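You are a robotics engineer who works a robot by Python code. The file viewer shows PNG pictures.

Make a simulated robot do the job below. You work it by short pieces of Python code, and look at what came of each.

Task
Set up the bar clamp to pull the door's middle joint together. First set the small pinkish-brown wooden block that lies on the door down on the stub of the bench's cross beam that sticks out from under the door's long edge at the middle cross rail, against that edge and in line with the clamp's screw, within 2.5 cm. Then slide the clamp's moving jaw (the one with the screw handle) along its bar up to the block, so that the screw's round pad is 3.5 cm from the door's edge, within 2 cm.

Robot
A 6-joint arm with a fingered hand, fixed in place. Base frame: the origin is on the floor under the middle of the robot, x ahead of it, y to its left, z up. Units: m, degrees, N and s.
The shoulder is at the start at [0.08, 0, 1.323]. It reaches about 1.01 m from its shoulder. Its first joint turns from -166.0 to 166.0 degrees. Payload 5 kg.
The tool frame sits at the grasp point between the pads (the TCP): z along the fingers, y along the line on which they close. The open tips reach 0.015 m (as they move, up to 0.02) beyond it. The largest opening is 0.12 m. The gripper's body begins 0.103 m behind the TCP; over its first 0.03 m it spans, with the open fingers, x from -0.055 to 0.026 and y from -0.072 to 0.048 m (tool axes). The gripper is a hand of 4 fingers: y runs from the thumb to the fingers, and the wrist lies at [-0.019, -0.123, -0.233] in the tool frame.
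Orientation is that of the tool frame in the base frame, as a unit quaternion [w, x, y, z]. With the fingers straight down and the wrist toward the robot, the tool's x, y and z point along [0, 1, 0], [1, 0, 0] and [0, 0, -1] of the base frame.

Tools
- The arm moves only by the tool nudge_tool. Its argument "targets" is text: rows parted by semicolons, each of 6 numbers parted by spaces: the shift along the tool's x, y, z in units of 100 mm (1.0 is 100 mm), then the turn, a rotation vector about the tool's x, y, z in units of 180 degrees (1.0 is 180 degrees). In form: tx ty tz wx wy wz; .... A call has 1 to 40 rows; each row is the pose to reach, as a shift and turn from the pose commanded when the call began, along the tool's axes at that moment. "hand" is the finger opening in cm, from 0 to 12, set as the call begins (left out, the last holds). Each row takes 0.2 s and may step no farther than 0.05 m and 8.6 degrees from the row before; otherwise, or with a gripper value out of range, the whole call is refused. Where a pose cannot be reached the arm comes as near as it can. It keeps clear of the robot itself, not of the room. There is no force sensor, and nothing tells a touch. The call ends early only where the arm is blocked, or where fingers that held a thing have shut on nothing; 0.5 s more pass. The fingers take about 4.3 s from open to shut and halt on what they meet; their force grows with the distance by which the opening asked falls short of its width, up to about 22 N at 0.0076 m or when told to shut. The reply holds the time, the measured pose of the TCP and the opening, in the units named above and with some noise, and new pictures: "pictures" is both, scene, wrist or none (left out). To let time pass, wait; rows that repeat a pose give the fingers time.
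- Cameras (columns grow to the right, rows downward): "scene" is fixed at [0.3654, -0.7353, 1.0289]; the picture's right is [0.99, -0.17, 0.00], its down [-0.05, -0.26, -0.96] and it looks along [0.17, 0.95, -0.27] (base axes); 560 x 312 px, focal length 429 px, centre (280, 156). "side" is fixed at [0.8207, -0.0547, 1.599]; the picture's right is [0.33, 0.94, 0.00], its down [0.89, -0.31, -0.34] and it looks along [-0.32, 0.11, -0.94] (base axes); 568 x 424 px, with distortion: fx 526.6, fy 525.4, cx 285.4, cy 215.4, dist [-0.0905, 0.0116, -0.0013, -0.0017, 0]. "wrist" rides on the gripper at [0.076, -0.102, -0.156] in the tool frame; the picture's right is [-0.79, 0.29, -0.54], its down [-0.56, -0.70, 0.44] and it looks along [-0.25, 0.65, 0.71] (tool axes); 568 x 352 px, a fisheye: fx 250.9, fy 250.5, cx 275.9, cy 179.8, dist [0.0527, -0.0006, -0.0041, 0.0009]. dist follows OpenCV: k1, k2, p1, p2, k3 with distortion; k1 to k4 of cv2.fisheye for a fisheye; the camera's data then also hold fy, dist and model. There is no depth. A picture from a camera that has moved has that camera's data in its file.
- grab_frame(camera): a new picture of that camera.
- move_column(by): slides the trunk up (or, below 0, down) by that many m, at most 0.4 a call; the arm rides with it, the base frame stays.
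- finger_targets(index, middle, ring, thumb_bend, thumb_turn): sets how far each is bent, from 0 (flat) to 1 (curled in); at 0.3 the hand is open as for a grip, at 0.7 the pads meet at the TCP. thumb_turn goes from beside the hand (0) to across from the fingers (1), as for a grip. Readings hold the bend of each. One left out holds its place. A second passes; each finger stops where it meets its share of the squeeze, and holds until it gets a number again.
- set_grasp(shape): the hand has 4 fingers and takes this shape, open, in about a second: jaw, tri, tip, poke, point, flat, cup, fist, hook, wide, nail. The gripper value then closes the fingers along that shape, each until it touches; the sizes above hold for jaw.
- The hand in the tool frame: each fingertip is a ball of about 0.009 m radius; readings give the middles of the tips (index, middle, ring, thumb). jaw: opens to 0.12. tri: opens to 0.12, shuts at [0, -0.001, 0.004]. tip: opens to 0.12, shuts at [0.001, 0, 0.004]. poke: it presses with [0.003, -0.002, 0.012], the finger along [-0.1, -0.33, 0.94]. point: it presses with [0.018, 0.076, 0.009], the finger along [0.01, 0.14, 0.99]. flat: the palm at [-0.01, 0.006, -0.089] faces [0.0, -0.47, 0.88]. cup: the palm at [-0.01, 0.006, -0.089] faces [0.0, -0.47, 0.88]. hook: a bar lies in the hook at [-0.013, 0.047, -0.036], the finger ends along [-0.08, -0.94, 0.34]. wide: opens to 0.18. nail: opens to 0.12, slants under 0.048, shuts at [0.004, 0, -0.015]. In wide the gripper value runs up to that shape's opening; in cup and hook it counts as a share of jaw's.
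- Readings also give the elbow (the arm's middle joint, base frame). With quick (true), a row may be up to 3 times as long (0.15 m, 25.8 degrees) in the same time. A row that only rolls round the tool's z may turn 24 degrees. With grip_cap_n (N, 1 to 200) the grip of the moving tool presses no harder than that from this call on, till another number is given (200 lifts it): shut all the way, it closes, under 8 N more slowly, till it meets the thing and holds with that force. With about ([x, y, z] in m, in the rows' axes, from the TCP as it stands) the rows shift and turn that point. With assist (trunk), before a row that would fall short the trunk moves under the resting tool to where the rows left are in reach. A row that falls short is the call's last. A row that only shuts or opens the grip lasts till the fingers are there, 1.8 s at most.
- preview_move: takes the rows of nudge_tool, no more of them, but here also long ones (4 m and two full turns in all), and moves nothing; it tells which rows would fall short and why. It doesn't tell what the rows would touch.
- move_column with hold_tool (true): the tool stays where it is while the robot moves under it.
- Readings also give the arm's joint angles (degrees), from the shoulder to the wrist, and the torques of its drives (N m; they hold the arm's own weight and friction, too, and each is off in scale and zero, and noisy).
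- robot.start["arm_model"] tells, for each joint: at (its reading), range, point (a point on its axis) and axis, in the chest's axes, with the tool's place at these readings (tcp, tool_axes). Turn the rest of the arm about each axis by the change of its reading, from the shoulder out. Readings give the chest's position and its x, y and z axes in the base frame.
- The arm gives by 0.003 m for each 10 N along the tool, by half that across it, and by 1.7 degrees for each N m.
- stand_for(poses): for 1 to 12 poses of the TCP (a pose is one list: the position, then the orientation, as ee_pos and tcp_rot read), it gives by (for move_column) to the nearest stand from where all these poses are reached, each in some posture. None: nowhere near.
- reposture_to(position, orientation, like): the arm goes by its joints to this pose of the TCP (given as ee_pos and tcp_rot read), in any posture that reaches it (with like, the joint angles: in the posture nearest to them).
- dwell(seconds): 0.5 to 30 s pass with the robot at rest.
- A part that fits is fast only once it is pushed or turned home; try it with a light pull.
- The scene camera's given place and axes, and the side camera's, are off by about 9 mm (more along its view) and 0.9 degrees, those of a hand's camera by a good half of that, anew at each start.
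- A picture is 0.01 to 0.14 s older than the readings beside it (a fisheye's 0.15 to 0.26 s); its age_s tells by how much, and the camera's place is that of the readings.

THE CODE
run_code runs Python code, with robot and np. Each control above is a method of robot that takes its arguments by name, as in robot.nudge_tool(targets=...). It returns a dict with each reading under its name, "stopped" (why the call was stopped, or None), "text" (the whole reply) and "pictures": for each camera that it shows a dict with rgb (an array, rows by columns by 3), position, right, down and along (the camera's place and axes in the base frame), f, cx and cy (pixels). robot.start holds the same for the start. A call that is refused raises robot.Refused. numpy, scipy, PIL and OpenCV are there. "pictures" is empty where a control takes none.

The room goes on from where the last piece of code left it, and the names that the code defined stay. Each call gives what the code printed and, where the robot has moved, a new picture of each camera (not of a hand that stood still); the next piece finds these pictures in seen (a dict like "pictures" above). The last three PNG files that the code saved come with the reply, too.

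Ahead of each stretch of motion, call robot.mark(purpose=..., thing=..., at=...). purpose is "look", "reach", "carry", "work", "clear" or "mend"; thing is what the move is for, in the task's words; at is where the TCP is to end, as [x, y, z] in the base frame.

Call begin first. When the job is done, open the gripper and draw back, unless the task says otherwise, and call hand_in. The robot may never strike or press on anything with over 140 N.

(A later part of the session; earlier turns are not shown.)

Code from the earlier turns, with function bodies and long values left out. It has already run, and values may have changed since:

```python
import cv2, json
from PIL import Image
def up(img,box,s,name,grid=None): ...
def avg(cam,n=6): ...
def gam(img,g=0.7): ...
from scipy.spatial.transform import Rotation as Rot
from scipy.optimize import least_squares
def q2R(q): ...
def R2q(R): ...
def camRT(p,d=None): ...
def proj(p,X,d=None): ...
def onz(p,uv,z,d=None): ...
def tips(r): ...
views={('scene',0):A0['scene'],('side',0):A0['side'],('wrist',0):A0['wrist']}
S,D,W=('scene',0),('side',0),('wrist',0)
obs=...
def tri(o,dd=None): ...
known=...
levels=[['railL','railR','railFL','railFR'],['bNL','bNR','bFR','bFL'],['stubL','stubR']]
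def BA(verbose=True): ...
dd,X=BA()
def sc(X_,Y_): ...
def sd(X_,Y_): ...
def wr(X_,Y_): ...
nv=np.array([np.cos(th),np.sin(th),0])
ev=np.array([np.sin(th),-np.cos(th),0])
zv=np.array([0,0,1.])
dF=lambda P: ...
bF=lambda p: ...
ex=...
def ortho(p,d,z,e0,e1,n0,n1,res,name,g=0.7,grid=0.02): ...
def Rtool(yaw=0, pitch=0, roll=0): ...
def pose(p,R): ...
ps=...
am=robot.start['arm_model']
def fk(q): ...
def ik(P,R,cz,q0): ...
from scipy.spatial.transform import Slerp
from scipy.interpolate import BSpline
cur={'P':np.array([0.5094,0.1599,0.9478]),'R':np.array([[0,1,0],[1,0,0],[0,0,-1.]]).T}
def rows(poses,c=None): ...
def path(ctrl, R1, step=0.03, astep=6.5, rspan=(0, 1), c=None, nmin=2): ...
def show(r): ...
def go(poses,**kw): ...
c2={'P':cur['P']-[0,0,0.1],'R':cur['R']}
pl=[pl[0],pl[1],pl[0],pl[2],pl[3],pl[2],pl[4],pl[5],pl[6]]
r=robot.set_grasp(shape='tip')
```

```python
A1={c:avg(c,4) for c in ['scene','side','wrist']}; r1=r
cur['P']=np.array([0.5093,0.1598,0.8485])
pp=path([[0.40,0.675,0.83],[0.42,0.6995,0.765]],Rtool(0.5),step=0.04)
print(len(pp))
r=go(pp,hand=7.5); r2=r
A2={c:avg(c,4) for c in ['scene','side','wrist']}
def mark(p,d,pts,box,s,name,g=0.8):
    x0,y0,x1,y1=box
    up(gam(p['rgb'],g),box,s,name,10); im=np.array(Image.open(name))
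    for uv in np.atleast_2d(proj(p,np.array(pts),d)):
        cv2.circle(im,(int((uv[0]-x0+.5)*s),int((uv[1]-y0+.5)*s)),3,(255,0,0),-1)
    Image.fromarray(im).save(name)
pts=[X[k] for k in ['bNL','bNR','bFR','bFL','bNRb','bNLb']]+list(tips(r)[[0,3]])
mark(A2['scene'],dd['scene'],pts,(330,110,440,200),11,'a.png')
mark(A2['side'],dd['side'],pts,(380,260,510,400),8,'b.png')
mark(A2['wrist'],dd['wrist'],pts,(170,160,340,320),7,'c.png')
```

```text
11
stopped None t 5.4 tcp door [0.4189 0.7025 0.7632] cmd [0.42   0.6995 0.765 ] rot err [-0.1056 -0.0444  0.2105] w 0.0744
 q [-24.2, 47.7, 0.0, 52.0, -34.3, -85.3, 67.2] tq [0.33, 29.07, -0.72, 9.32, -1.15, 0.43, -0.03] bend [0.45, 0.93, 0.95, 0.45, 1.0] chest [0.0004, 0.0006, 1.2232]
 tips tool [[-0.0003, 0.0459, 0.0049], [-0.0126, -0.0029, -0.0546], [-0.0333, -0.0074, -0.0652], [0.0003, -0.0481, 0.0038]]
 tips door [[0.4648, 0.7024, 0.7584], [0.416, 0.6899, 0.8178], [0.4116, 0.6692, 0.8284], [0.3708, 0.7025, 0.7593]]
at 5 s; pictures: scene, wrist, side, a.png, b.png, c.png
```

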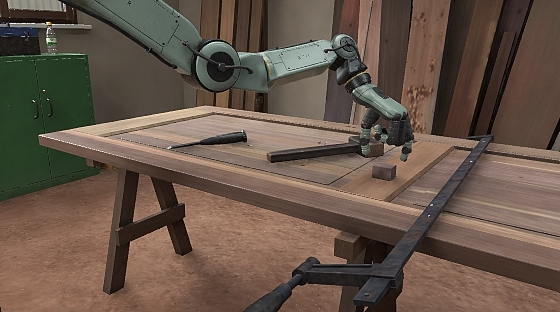

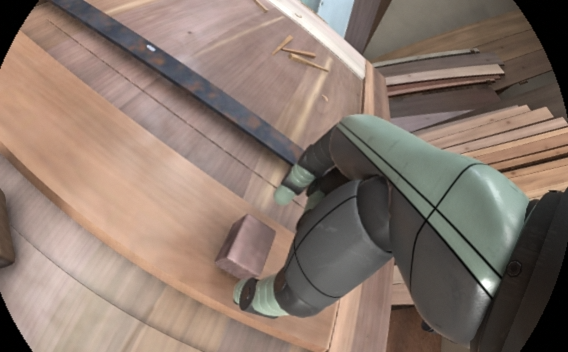

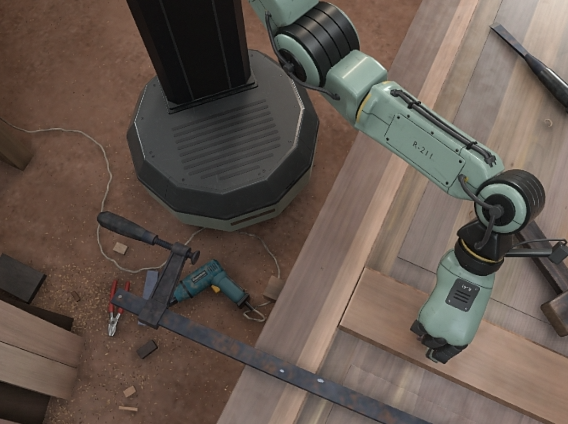

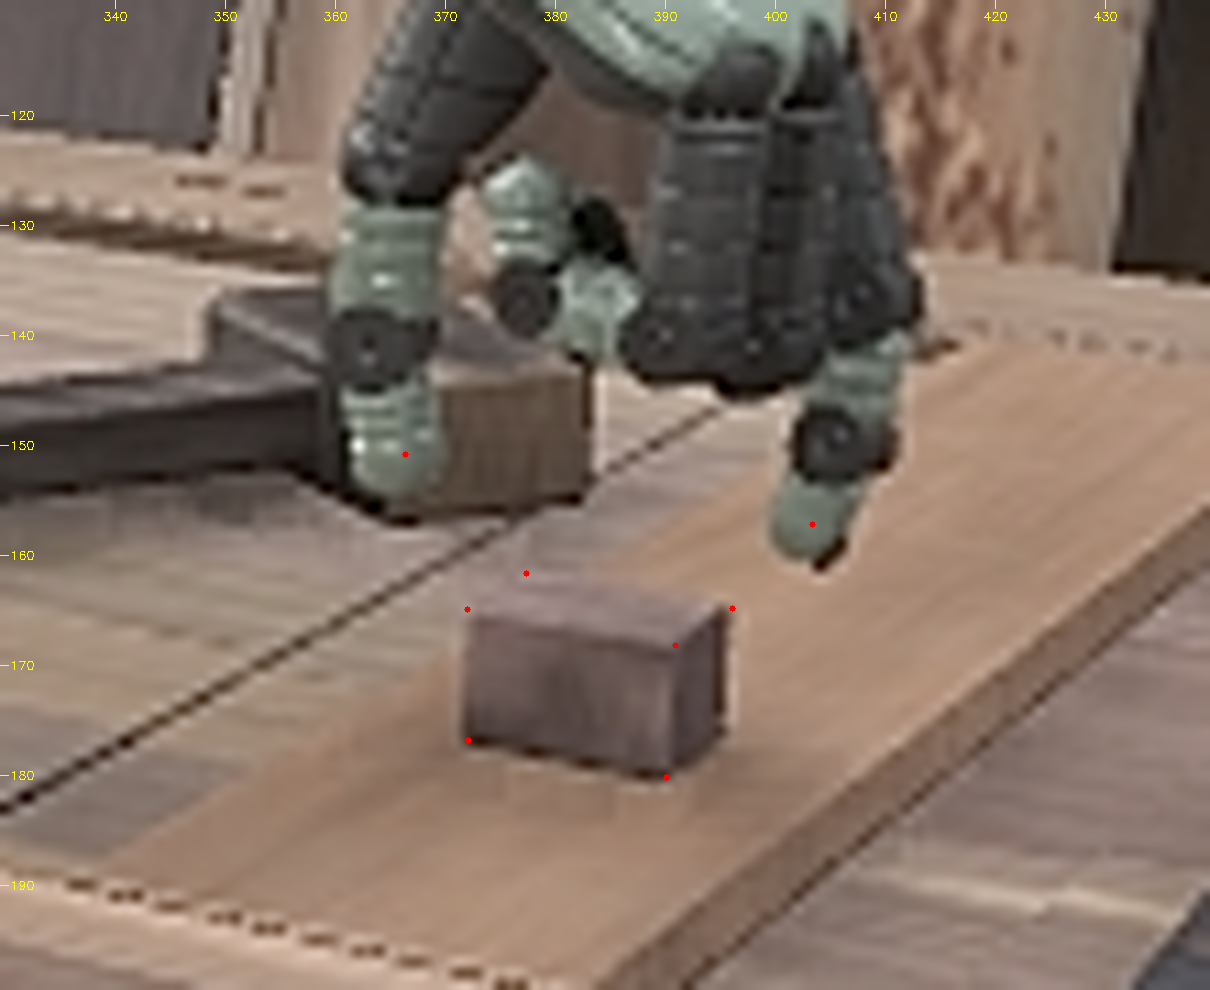

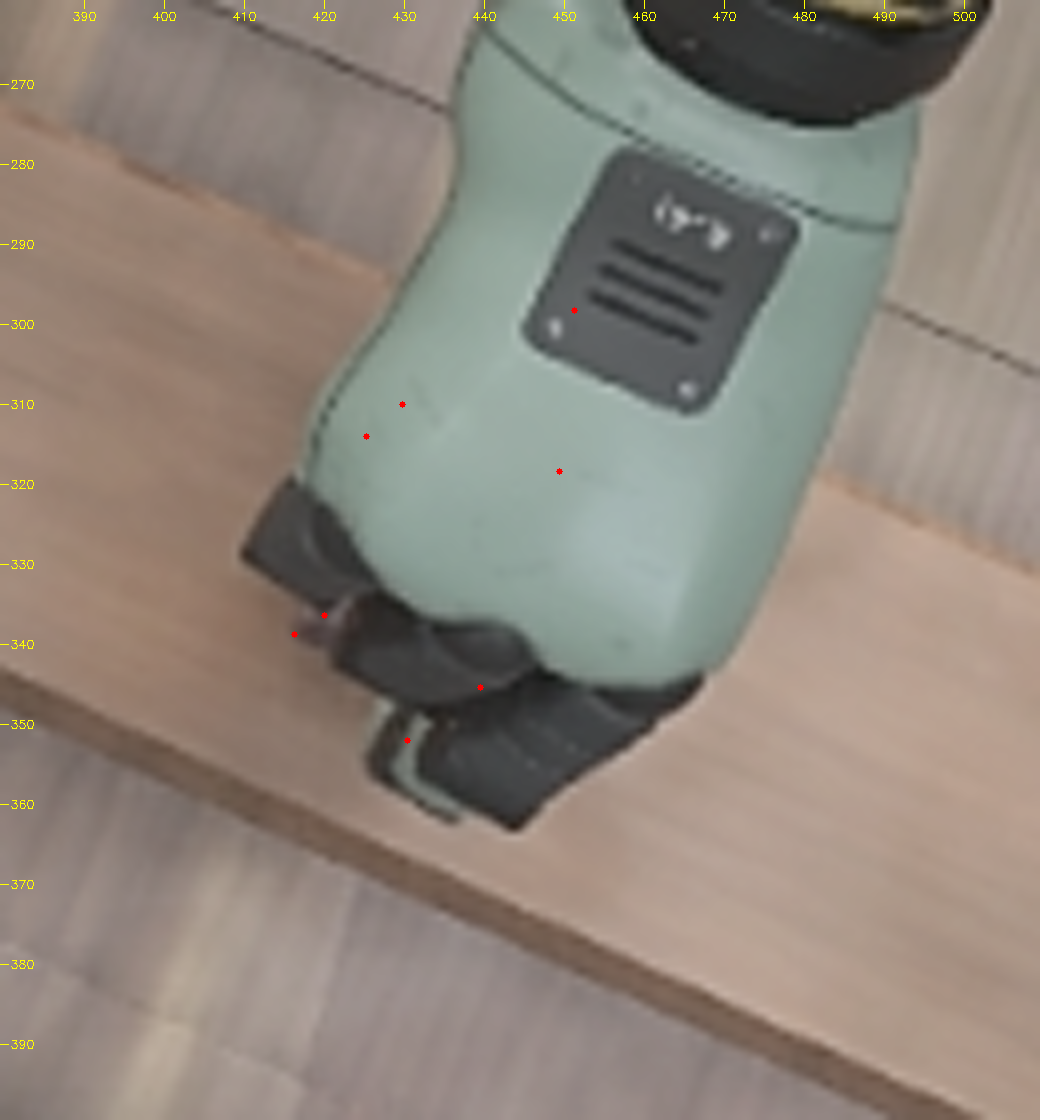

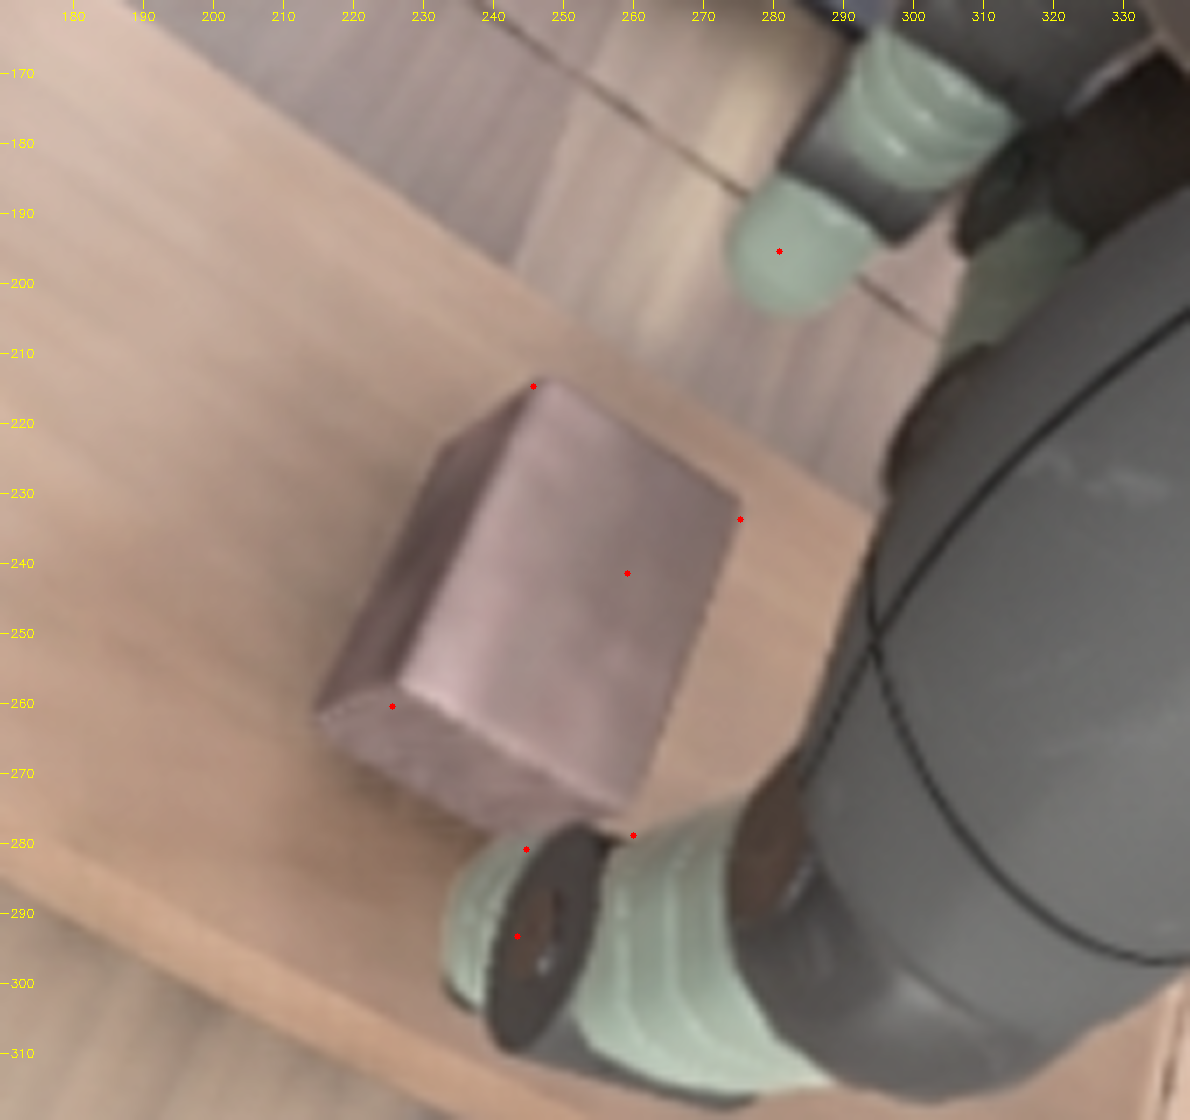

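```python
W2=('wrist',2); views[W2]=A2['wrist']
def w2(a,b): return (170+a/7-.5,160+b/7-.5)
obs['bFR'][W2]=w2(541,372); obs['bNR'][W2]=w2(746,502); obs['bFL'][W2]=w2(397,685); obs['bNL'][W2]=w2(632,815)
obs['bFLb']={W2:w2(312,718),W:(224.5,143.5)}
obs['railL'].pop(W)
T2=tips(r2)
known+=[(S,T2[3],(330+396/11-.5,110+452/11-.5),0.7),(S,T2[0],(330+809/11-.5,110+522/11-.5),0.7),(W2,T2[0],w2(790,252),1.0)]
levels.append(['bNRb','bNLb','bFLb'])
for k,o in ex.items(): obs[k]=o
dd,X=BA()
for k in X: print(k,dF(X[k]))
for i in range(3):
    g=robot.grab_frame(camera='wrist'); print(g.keys() if i==0 else '',dF(g['pictures']['wrist']['position']))
```

```text
scene [ 0.0003  0.0006 -0.0059] [-0.0825  0.4009 -0.3651]
side [-0.0023  0.0008 -0.0028] [-0.0994 -0.8473  0.2657]
wrist [ 0.0081 -0.0039  0.0037] [0.1108 0.2326 0.0674]
rivet [ 0.5619 -0.2841  0.7123] [ 0.2 -0.2 -0.1  0.1 -0.5  0.4]
w1 [ 0.7707 -0.0608  0.7121] [ 0.1  0.   0.  -0.1]
w2 [ 0.8067 -0.0066  0.7098] [ 0.2 -0.   0.2 -0.1  0.1  0.4]
barL [ 0.5447 -0.2833  0.7054] [-0.   0.1  0.2  0.   0.3  0. ]
barR [ 0.566  -0.3016  0.7121] [ 0.  -0.1 -0.3 -0.  -0.4 -0.1]
stubL [ 0.6022 -0.0225  0.6613] [-0.1 -0.2 -0.1  0.2]
stubR [ 0.6303 -0.0489  0.6615] [-0.   0.2  0.1 -0. ]
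railL [0.6522 0.1351 0.6995] [-0.2 -0.1 -0.   0.1]
railR [0.731  0.0565 0.6996] [-0.   0.1  0.2  0.   0.1  0.2]
panel [0.6522 0.1991 0.6894] [-0.5  0.3 -0.  -0.1  0.3 -0.5]
bNL [0.7642 0.203  0.7319] [ 0.3 -0.1  0.6 -0.1  0.1  0.3  0.1  0. ]
bNR [0.7982 0.1695 0.7323] [ 0.5 -0.1 -0.1 -0.1  0.1  0.1 -0.2  0.1]
bFR [0.8223 0.1938 0.7322] [ 0.1  0.1 -0.3 -0.2 -0.1 -0.1 -0.1 -0.1]
bFL [0.7882 0.2276 0.7322] [-0.5 -0.2  0.   0.7 -0.1  0.   0.   0.1]
bNRb [0.7987 0.1702 0.7016] [ 0.   0.2 -0.2 -0.  -0.1 -0.4]
bNLb [0.7656 0.2017 0.7016] [ 0.3 -0.1 -0.2  0.2]
w3 [1.0639 0.2519 0.7148] [ 0.1 -0.2 -0.1  0.2]
w4 [1.2465 0.4619 0.7138] [ 0. -0. -0.  0.]
railFL [1.0664 0.5552 0.6994] [-0.1  0.   0.2 -0.1]
railFR [1.1498 0.4704 0.6995] [ 0.1  0.  -0.1  0.1]
bFLb [0.7894 0.2265 0.7014] [-0.   0.2  0.5 -0.3]
pad [ 0.5285 -0.1419  0.6805] [ 0.4  0.2  0.4 -0.3  0.3  0.3]
bossback [ 0.4966 -0.1766  0.6818] [ 0.1  0.   0.  -0.1]
ferrule [ 0.4717 -0.2044  0.6795] [-0.1 -0.  -0.   0.1]
jawNR [ 0.6103 -0.2621  0.7187] [-0.1 -0.  -0.2 -0.  -0.2 -0.3]
jawFR [ 0.6337 -0.2367  0.7178] [-0.5  0.1 -0.   0.1  0.3 -0.6]
('scene', 0) [ 0.193  -0.2386]
('scene', 0) [-0.2444  0.0923]
('scene', 0) [-0.3033 -0.0693]
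('side', 0) [-0.5858  0.1815]
('wrist', 0) [ 0.6624 -0.1184]
('wrist', 0) [-0.0366 -0.7773]
('wrist', 0) [ 1.7835 -0.4849]
('scene', 0) [0.1552 0.1412]
('scene', 0) [-0.4791  0.1937]
('wrist', 2) [-1.1328 -0.3245]
rivet [0.5986 0.1954 0.7123]
w1 [0.5888 0.501  0.7121]
w2 [0.5761 0.5647 0.7098]
barL [0.5858 0.1838 0.7054]
barR [0.6138 0.1859 0.7121]
stubL [0.4425 0.4092 0.6613]
stubR [0.481  0.4102 0.6615]
railL [0.3666 0.5561 0.6995]
railR [0.478  0.556  0.6996]
panel [0.3214 0.6014 0.6894]
bNL [0.398  0.6832 0.7319]
bNR [0.4457 0.6834 0.7323]
bFR [0.4457 0.7177 0.7322]
bFL [0.3977 0.7176 0.7322]
bNRb [0.4456 0.6844 0.7016]
bNLb [0.4    0.6833 0.7016]
w3 [0.5758 0.9294 0.7148]
w4 [0.557  1.2071 0.7138]
railFL [0.3634 1.146  0.6994]
railFR [0.4824 1.1448 0.6995]
bFLb [0.3993 0.7177 0.7014]
pad [0.4745 0.2725 0.6805]
bossback [0.4764 0.2255 0.6818]
ferrule [0.4784 0.1882 0.6795]
jawNR [0.6173 0.2451 0.7187]
jawFR [0.616  0.2796 0.7178]
dict_keys(['stopped', 'text', 'taken', 'pictures']) [0.3158 0.7763 0.9199]
 [0.3158 0.7763 0.9199]
 [0.3158 0.7763 0.9199]
at 5 s; pictures: none, as the robot has not moved
```

```python
robot.mark(purpose='reach',thing='small pinkish-brown wooden block',at=[float(a) for a in bF([0.4228,0.6990,0.7255])])
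r=go(path([[0.4232,0.6985,0.7255]],Rtool(0.5),step=0.016)); r3=r
A3={c:avg(c,3) for c in ['scene','wrist']}
pts=[X[k] for k in ['bNL','bNR','bFR','bFL','bNRb','bNLb']]+list(tips(r)[[0,3]])
mark(A3['scene'],dd['scene'],pts,(330,120,440,200),9,'a.png')
mark(A3['wrist'],dd['wrist'],pts,(190,160,340,320),6,'c.png')
```

```text
stopped None t 6.6 tcp door [0.4234 0.6994 0.7243] cmd [0.4232 0.6985 0.7255] rot err [-0.1056 -0.0444  0.0605] w 0.0744
 q [-23.7, 47.5, 0.0, 45.9, -34.7, -79.8, 70.4] tq [0.34, 29.6, -0.26, 9.26, -1.12, 0.52, 0.06] bend [0.45, 0.93, 0.95, 0.45, 1.0] chest [0.0004, 0.0004, 1.2232]
 tips tool [[-0.0003, 0.0459, 0.0049], [-0.0126, -0.0029, -0.0546], [-0.0333, -0.0074, -0.0652], [0.0003, -0.0481, 0.0038]]
 tips door [[0.4693, 0.6995, 0.7195], [0.4205, 0.6869, 0.7789], [0.4161, 0.6661, 0.7895], [0.3753, 0.6994, 0.7204]]
at 7 s; pictures: scene, wrist, side, a.png, c.png
```

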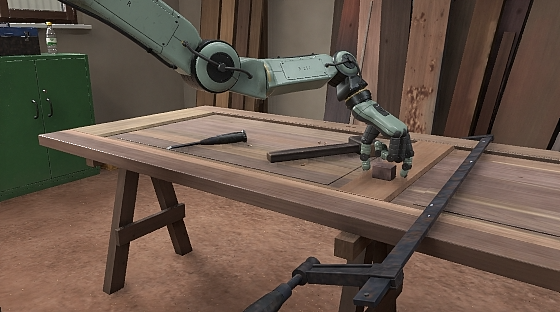

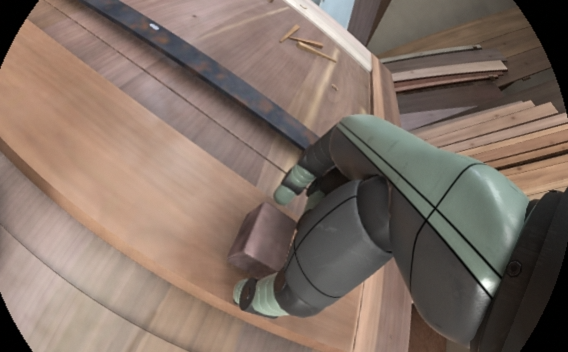

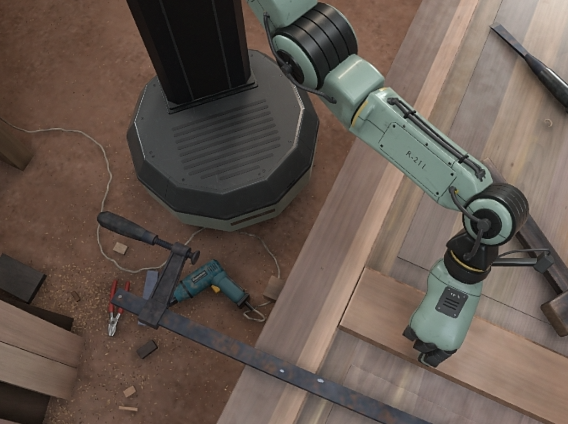

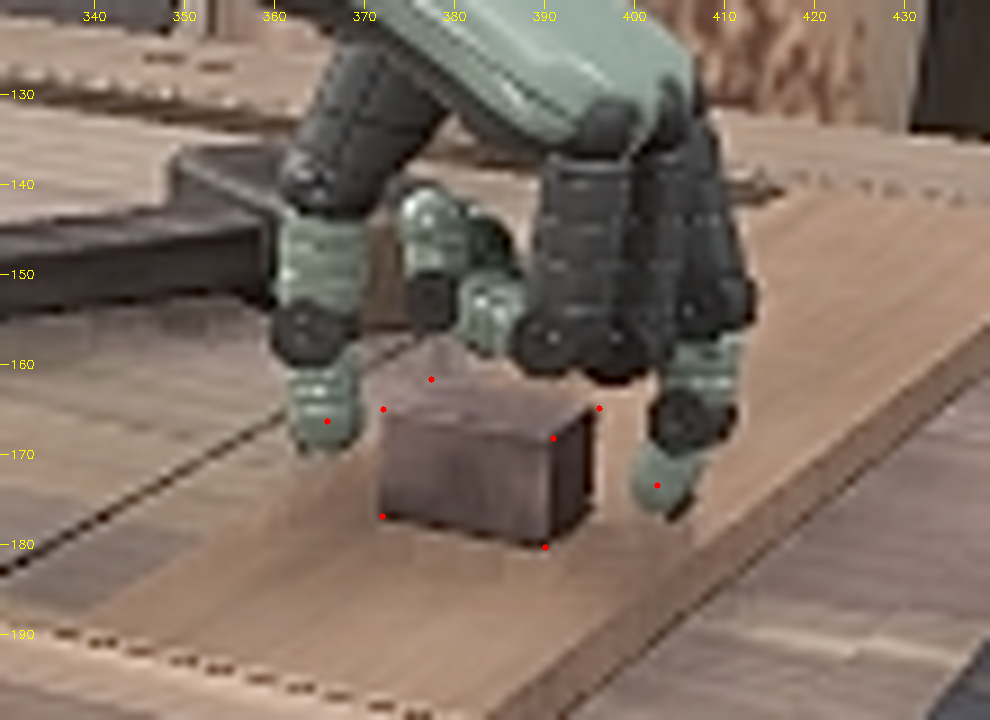

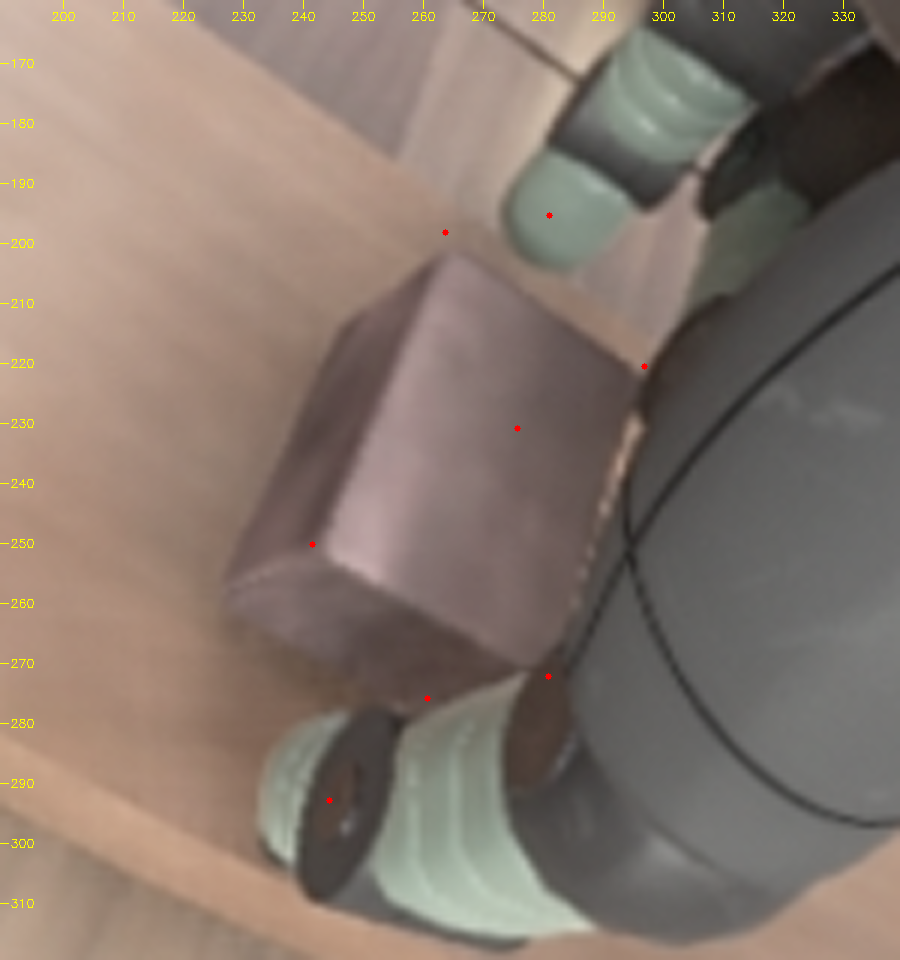

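```python
r=go([(cur['P'],cur['R'])],hand=3.5,grip_cap_n=10); r4=r
A4={c:avg(c,3) for c in ['scene','wrist']}
pts=[X[k] for k in ['bNL','bNR','bFR','bFL','bNRb','bNLb']]+list(tips(r)[[0,3]])
mark(A4['scene'],dd['scene'],pts,(330,120,440,200),9,'a.png')
mark(A4['wrist'],dd['wrist'],pts,(190,160,340,320),6,'c.png')
print(r['text'])
```

```text
stopped None t 8.1 tcp door [0.4232 0.6994 0.7244] cmd [0.4232 0.6985 0.7255] rot err [-0.1056 -0.0444  0.0605] w 0.0454
 q [-23.7, 47.4, 0.0, 46.0, -34.7, -79.8, 70.4] tq [0.23, 30.15, -0.85, 9.37, -1.09, 0.44, 0.09] bend [0.55, 0.97, 0.99, 0.54, 1.0] chest [0.0003, 0.0004, 1.2232]
 tips tool [[0.0009, 0.0293, 0.0048], [-0.011, -0.0042, -0.0634], [-0.0332, -0.0079, -0.072], [-0.0004, -0.0338, 0.0032]]
 tips door [[0.4525, 0.7005, 0.7197], [0.4189, 0.6884, 0.7878], [0.4154, 0.6662, 0.7964], [0.3894, 0.6987, 0.7211]]
clock: 8.1
ee_pos: [0.7934, 0.1967, 0.7244]
tcp_rot: [0.001, 0.922, 0.387, 0.0]
gripper_width: 0.0454
shape: tip
bend: [0.55, 0.97, 0.99, 0.54, 1.0]
fingertips: [[0.0009, 0.0293, 0.0048], [-0.011, -0.0042, -0.0634], [-0.0332, -0.0079, -0.072], [-0.0004, -0.0338, 0.0032]]
joint angles: [-23.7, 47.4, 0.0, 46.0, -34.7, -79.8, 70.4]
joint torques: [0.23, 30.15, -0.85, 9.37, -1.09, 0.44, 0.09]
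elbow: [0.3777, 0.1278, 0.973]
joints allow a turn about the tool's z of: [10.0, -110.0]
trunk travel left (down, up): [-0.502, 0.338]
chest position: [0.0003, 0.0004, 1.2232]
chest axes: [[1.0, 0.0, -0.0001], [0.0, 1.0, -0.0001], [0.0001, 0.0001, 1.0]]
at 8 s; pictures: scene, wrist, side, a.png, c.png
```

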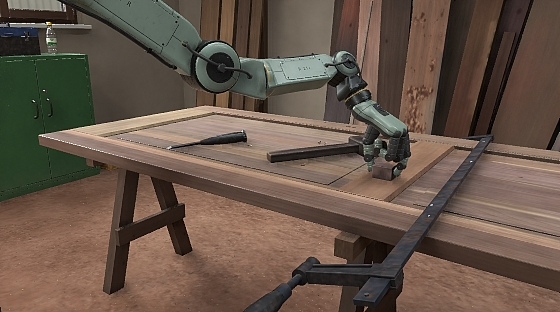

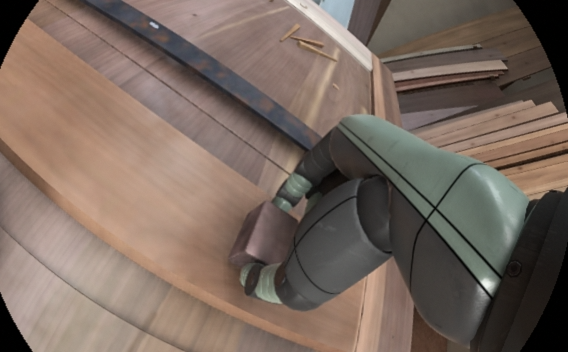

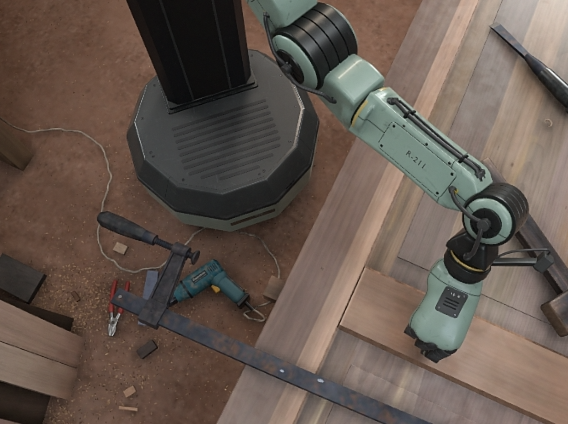

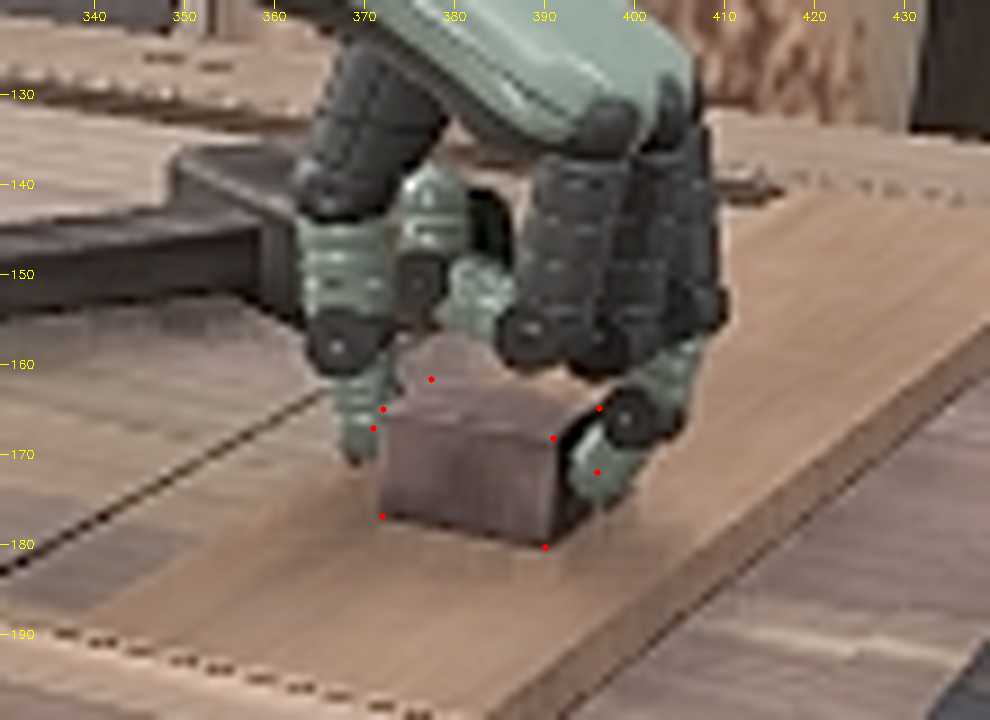

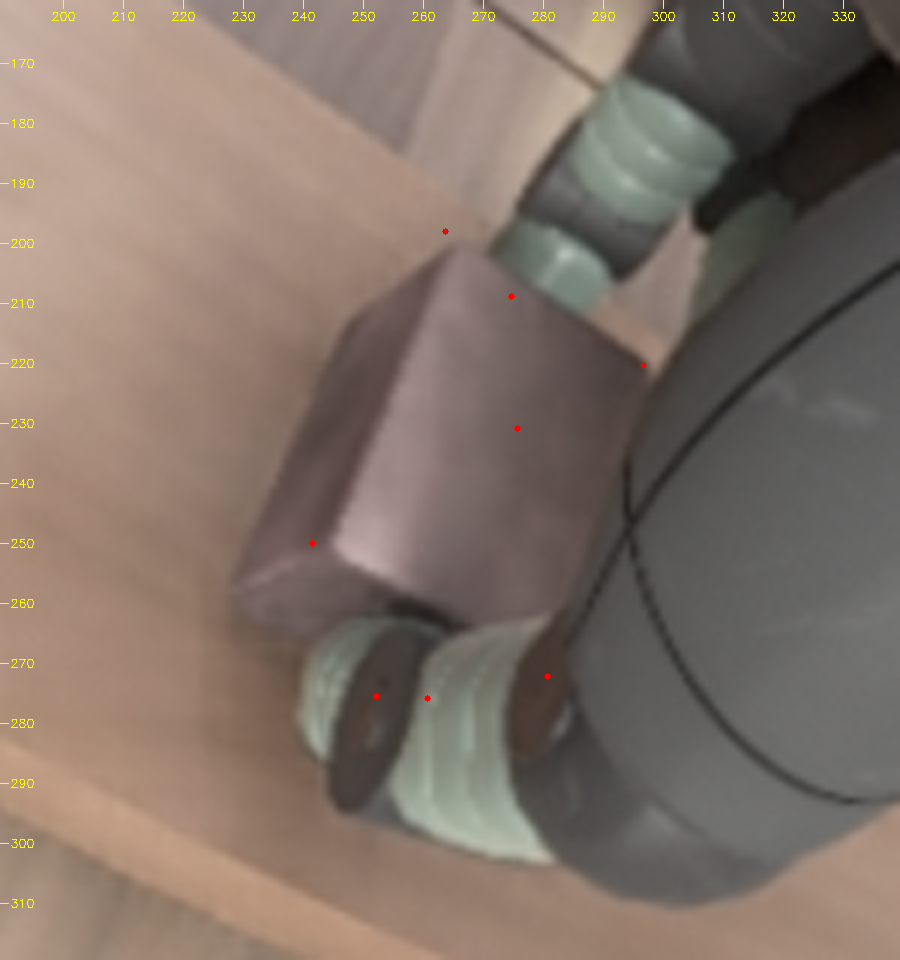

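```python
robot.mark(purpose='carry',thing='small pinkish-brown wooden block',at=[float(a) for a in bF([0.465,0.425,0.685])])
pp=path([[0.4232,0.6985,0.785],[0.465,0.421,0.785],[0.465,0.421,0.732]],Rtool(0.5),step=0.035)
print(len(pp),robot.preview_move(targets=rows(pp))['text'])
r=go(pp); r5=r
A5={c:avg(c,5) for c in ['scene','side','wrist']}
def blockpts(r):
    R=q2R(r['tcp_rot']); P=np.array(r['ee_pos'])
    return [P+R@np.array([x,y-0.002,z]) for x in (-.0172,.0172) for y in (-.0237,.0237) for z in (-0.0078,0.0235)]
env=[X['stubL'],X['stubR']]+[bF([e,0.4435,z]) for e in (0.36,0.40,0.4425,0.481,0.52,0.56) for z in (0.6615,0.6995)]
pts=blockpts(r)+list(tips(r)[[0,3]])+env
mark(A5['scene'],dd['scene'],pts,(300,170,420,270),11,'a.png')
mark(A5['side'],dd['side'],pts,(220,230,340,350),8,'b.png')
mark(A5['wrist'],dd['wrist'],pts,(180,140,360,352),6,'c.png')
```

```text
13 every row is in reach
fingertips at the last pose, as now bent (base frame): [[0.649, -0.05, 0.726], [0.616, -0.035, 0.794], [0.598, -0.048, 0.803], [0.602, -0.006, 0.728]]
stopped None t 11.1 tcp door [0.4648 0.4215 0.7292] cmd [0.465 0.421 0.732] rot err [0.     0.     0.0605] w 0.0438
 q [-5.4, 13.2, 0.0, 105.1, -27.4, -92.1, 42.4] tq [-0.38, 17.86, -0.76, 9.24, -0.8, 1.04, 0.11] bend [0.55, 1.0, 1.0, 0.55, 1.0] chest [0.0004, 0.0003, 1.2232]
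 tips tool [[0.0004, 0.03, 0.0057], [-0.0107, -0.0021, -0.0679], [-0.0325, -0.0049, -0.0786], [-0.0004, -0.0338, 0.0032]]
 tips door [[0.4948, 0.4222, 0.7235], [0.4628, 0.4108, 0.7971], [0.4602, 0.389, 0.8078], [0.431, 0.4209, 0.726]]
at 11 s; pictures: scene, wrist, side, a.png, b.png, c.png
```

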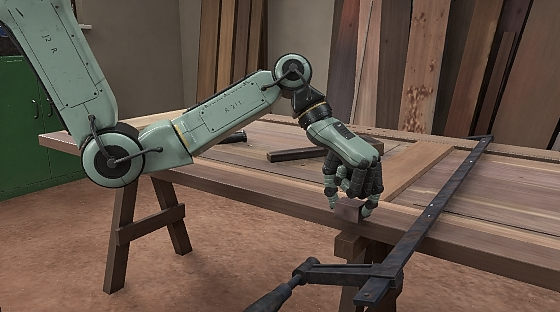

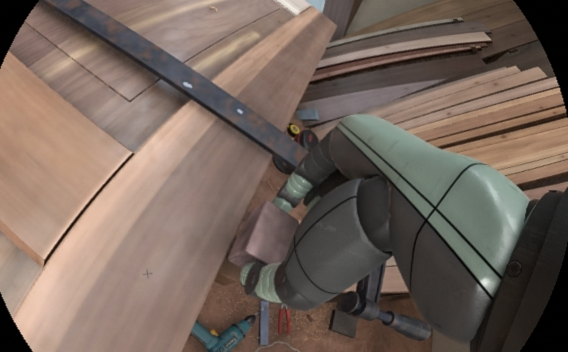

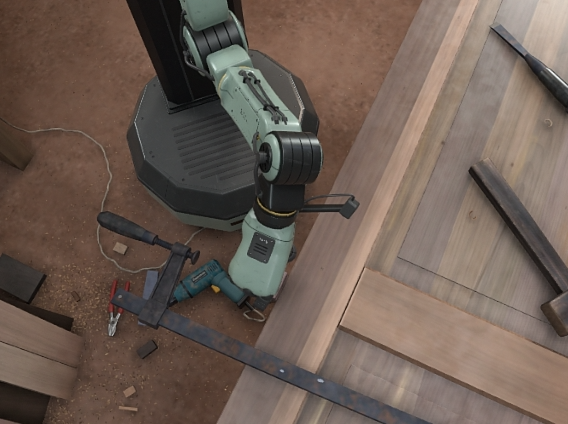

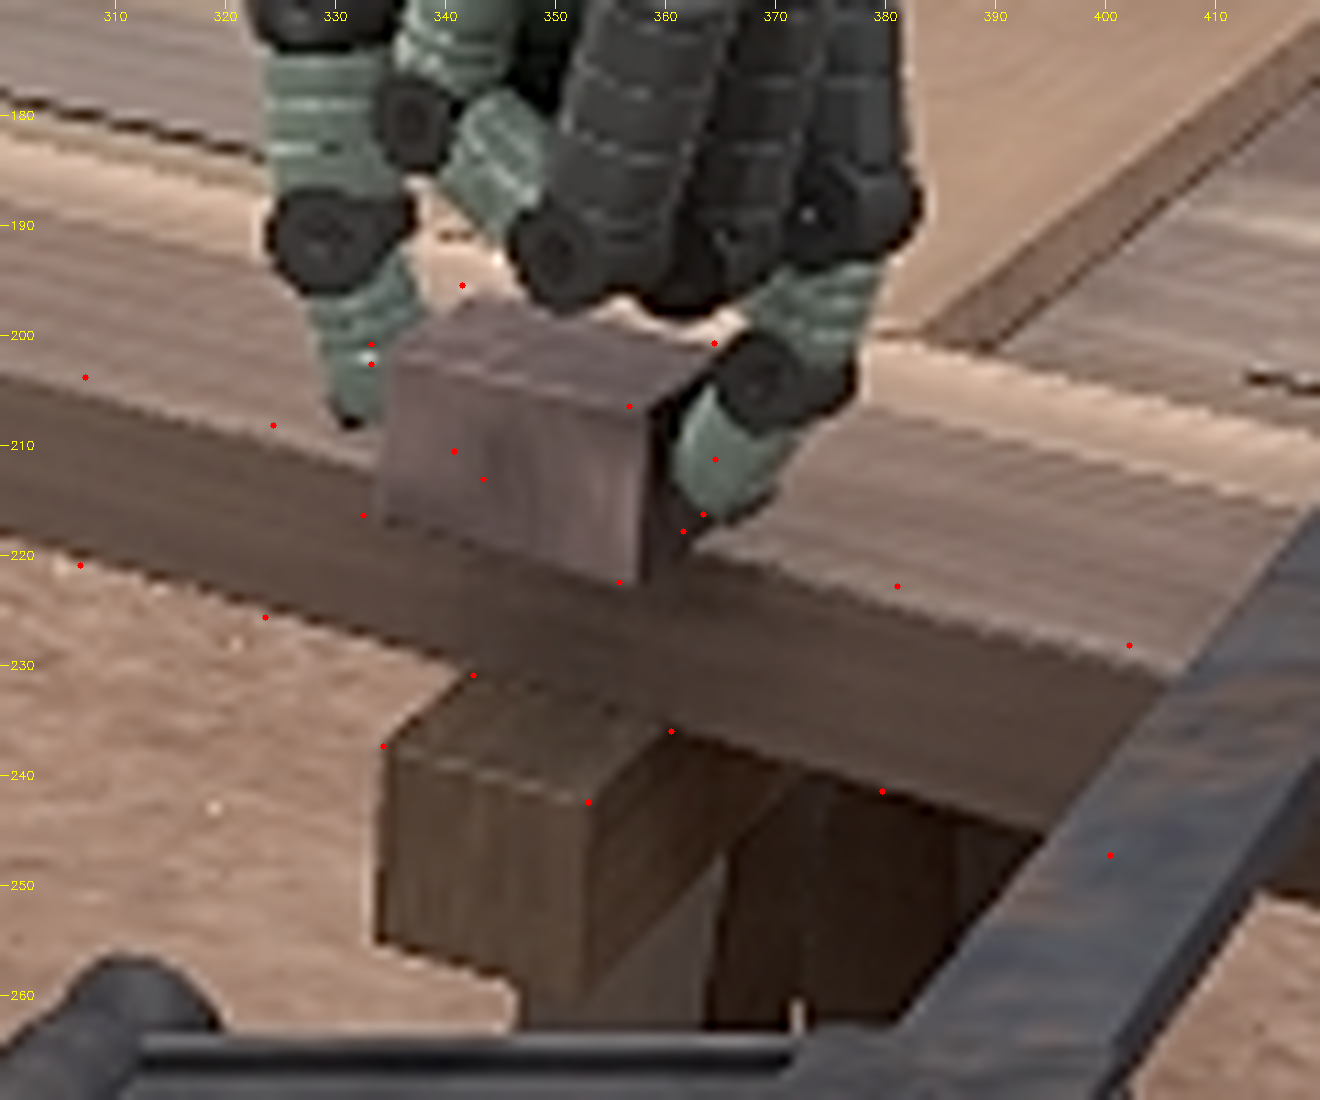

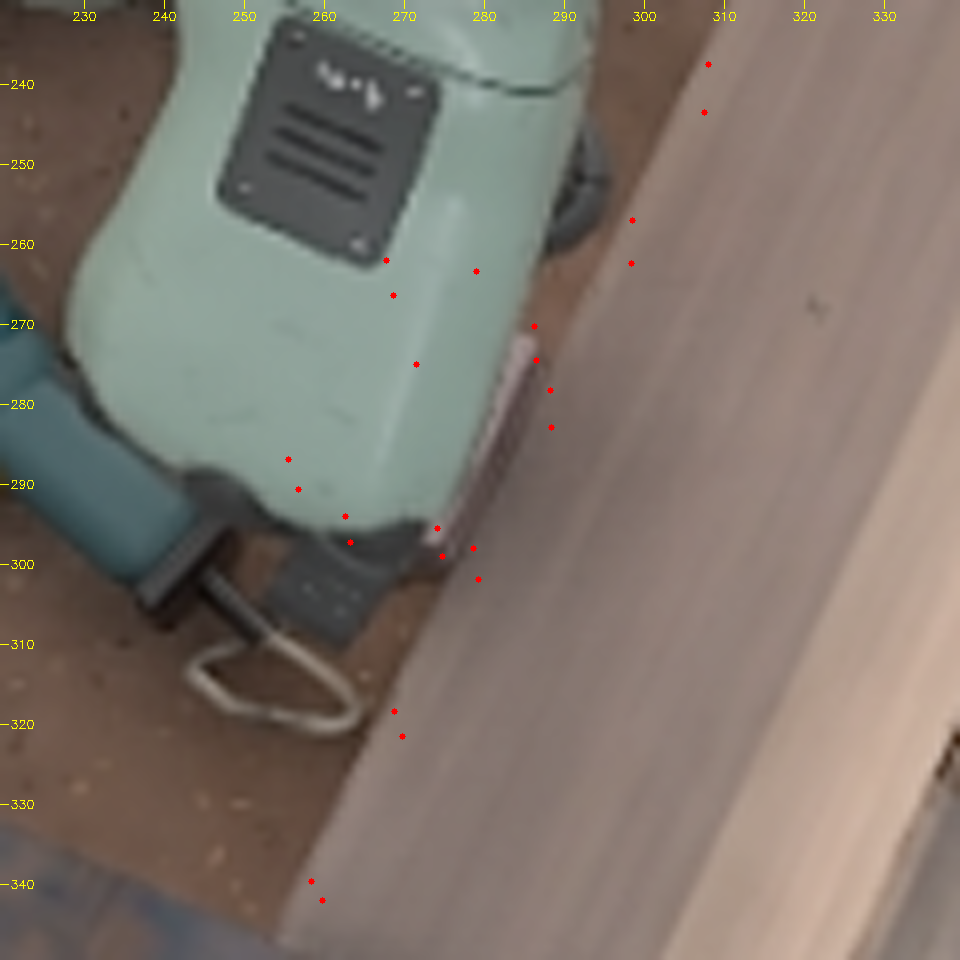

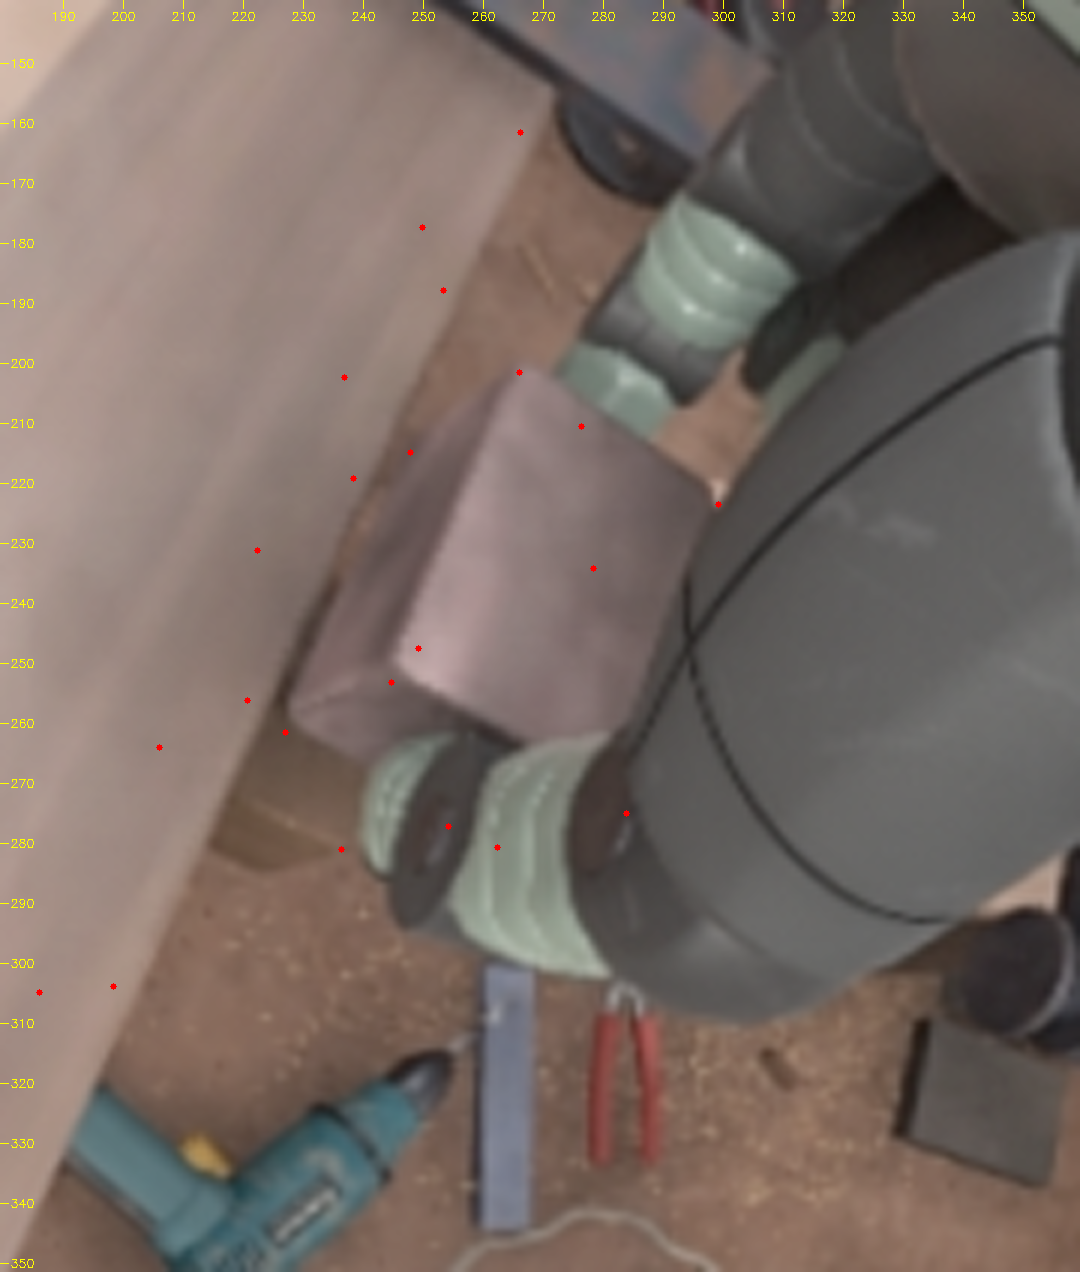

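```python
robot.mark(purpose='carry',thing='small pinkish-brown wooden block',at=[float(a) for a in bF([0.4645,0.425,0.686])])
pp=path([[0.4645,0.4205,0.700],[0.4645,0.4215,0.690],[0.4645,0.4252,0.686]],Rtool(0.3),step=0.012)
print(np.array([dF(p[0]) for p in pp]))
r=go(pp); r6=r
A6={c:avg(c,5) for c in ['scene','side','wrist']}
env=[X['stubL'],X['stubR']]+[bF([e,0.4415,z]) for e in (0.36,0.40,0.52,0.56) for z in (0.6615,0.698)]
pts=env
mark(A6['scene'],dd['scene'],pts,(300,180,420,280),11,'a.png',0.6)
mark(A6['side'],dd['side'],pts,(240,250,320,330),12,'b.png')
mark(A6['wrist'],dd['wrist'],pts,(180,160,340,320),7,'c.png')
```

```text
[[0.4649 0.4209 0.7274]
 [0.4648 0.4208 0.7189]
 [0.4646 0.4208 0.7084]
 [0.4645 0.4208 0.698 ]
 [0.4645 0.4226 0.6897]
 [0.4645 0.4252 0.686 ]]
stopped None t 12.7 tcp door [0.4653 0.4246 0.6878] cmd [0.4645 0.4252 0.686 ] rot err [-0.1942  0.1673 -0.0337] w 0.0435
 q [-5.8, 11.6, 0.0, 99.7, -27.8, -86.0, 46.0] tq [-1.53, 14.84, -0.81, 6.98, 0.43, 1.17, 0.17] bend [0.55, 1.0, 1.0, 0.55, 1.0] chest [-0.0006, -0.0006, 1.2229]
 tips tool [[0.0004, 0.03, 0.0057], [-0.0107, -0.0021, -0.0679], [-0.0325, -0.0049, -0.0786], [-0.0018, -0.0323, 0.0033]]
 tips door [[0.4953, 0.4252, 0.6822], [0.463, 0.4137, 0.7557], [0.4603, 0.3918, 0.7663], [0.433, 0.4226, 0.6844]]
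at 13 s; pictures: scene, wrist, side, a.png, b.png, c.png
```

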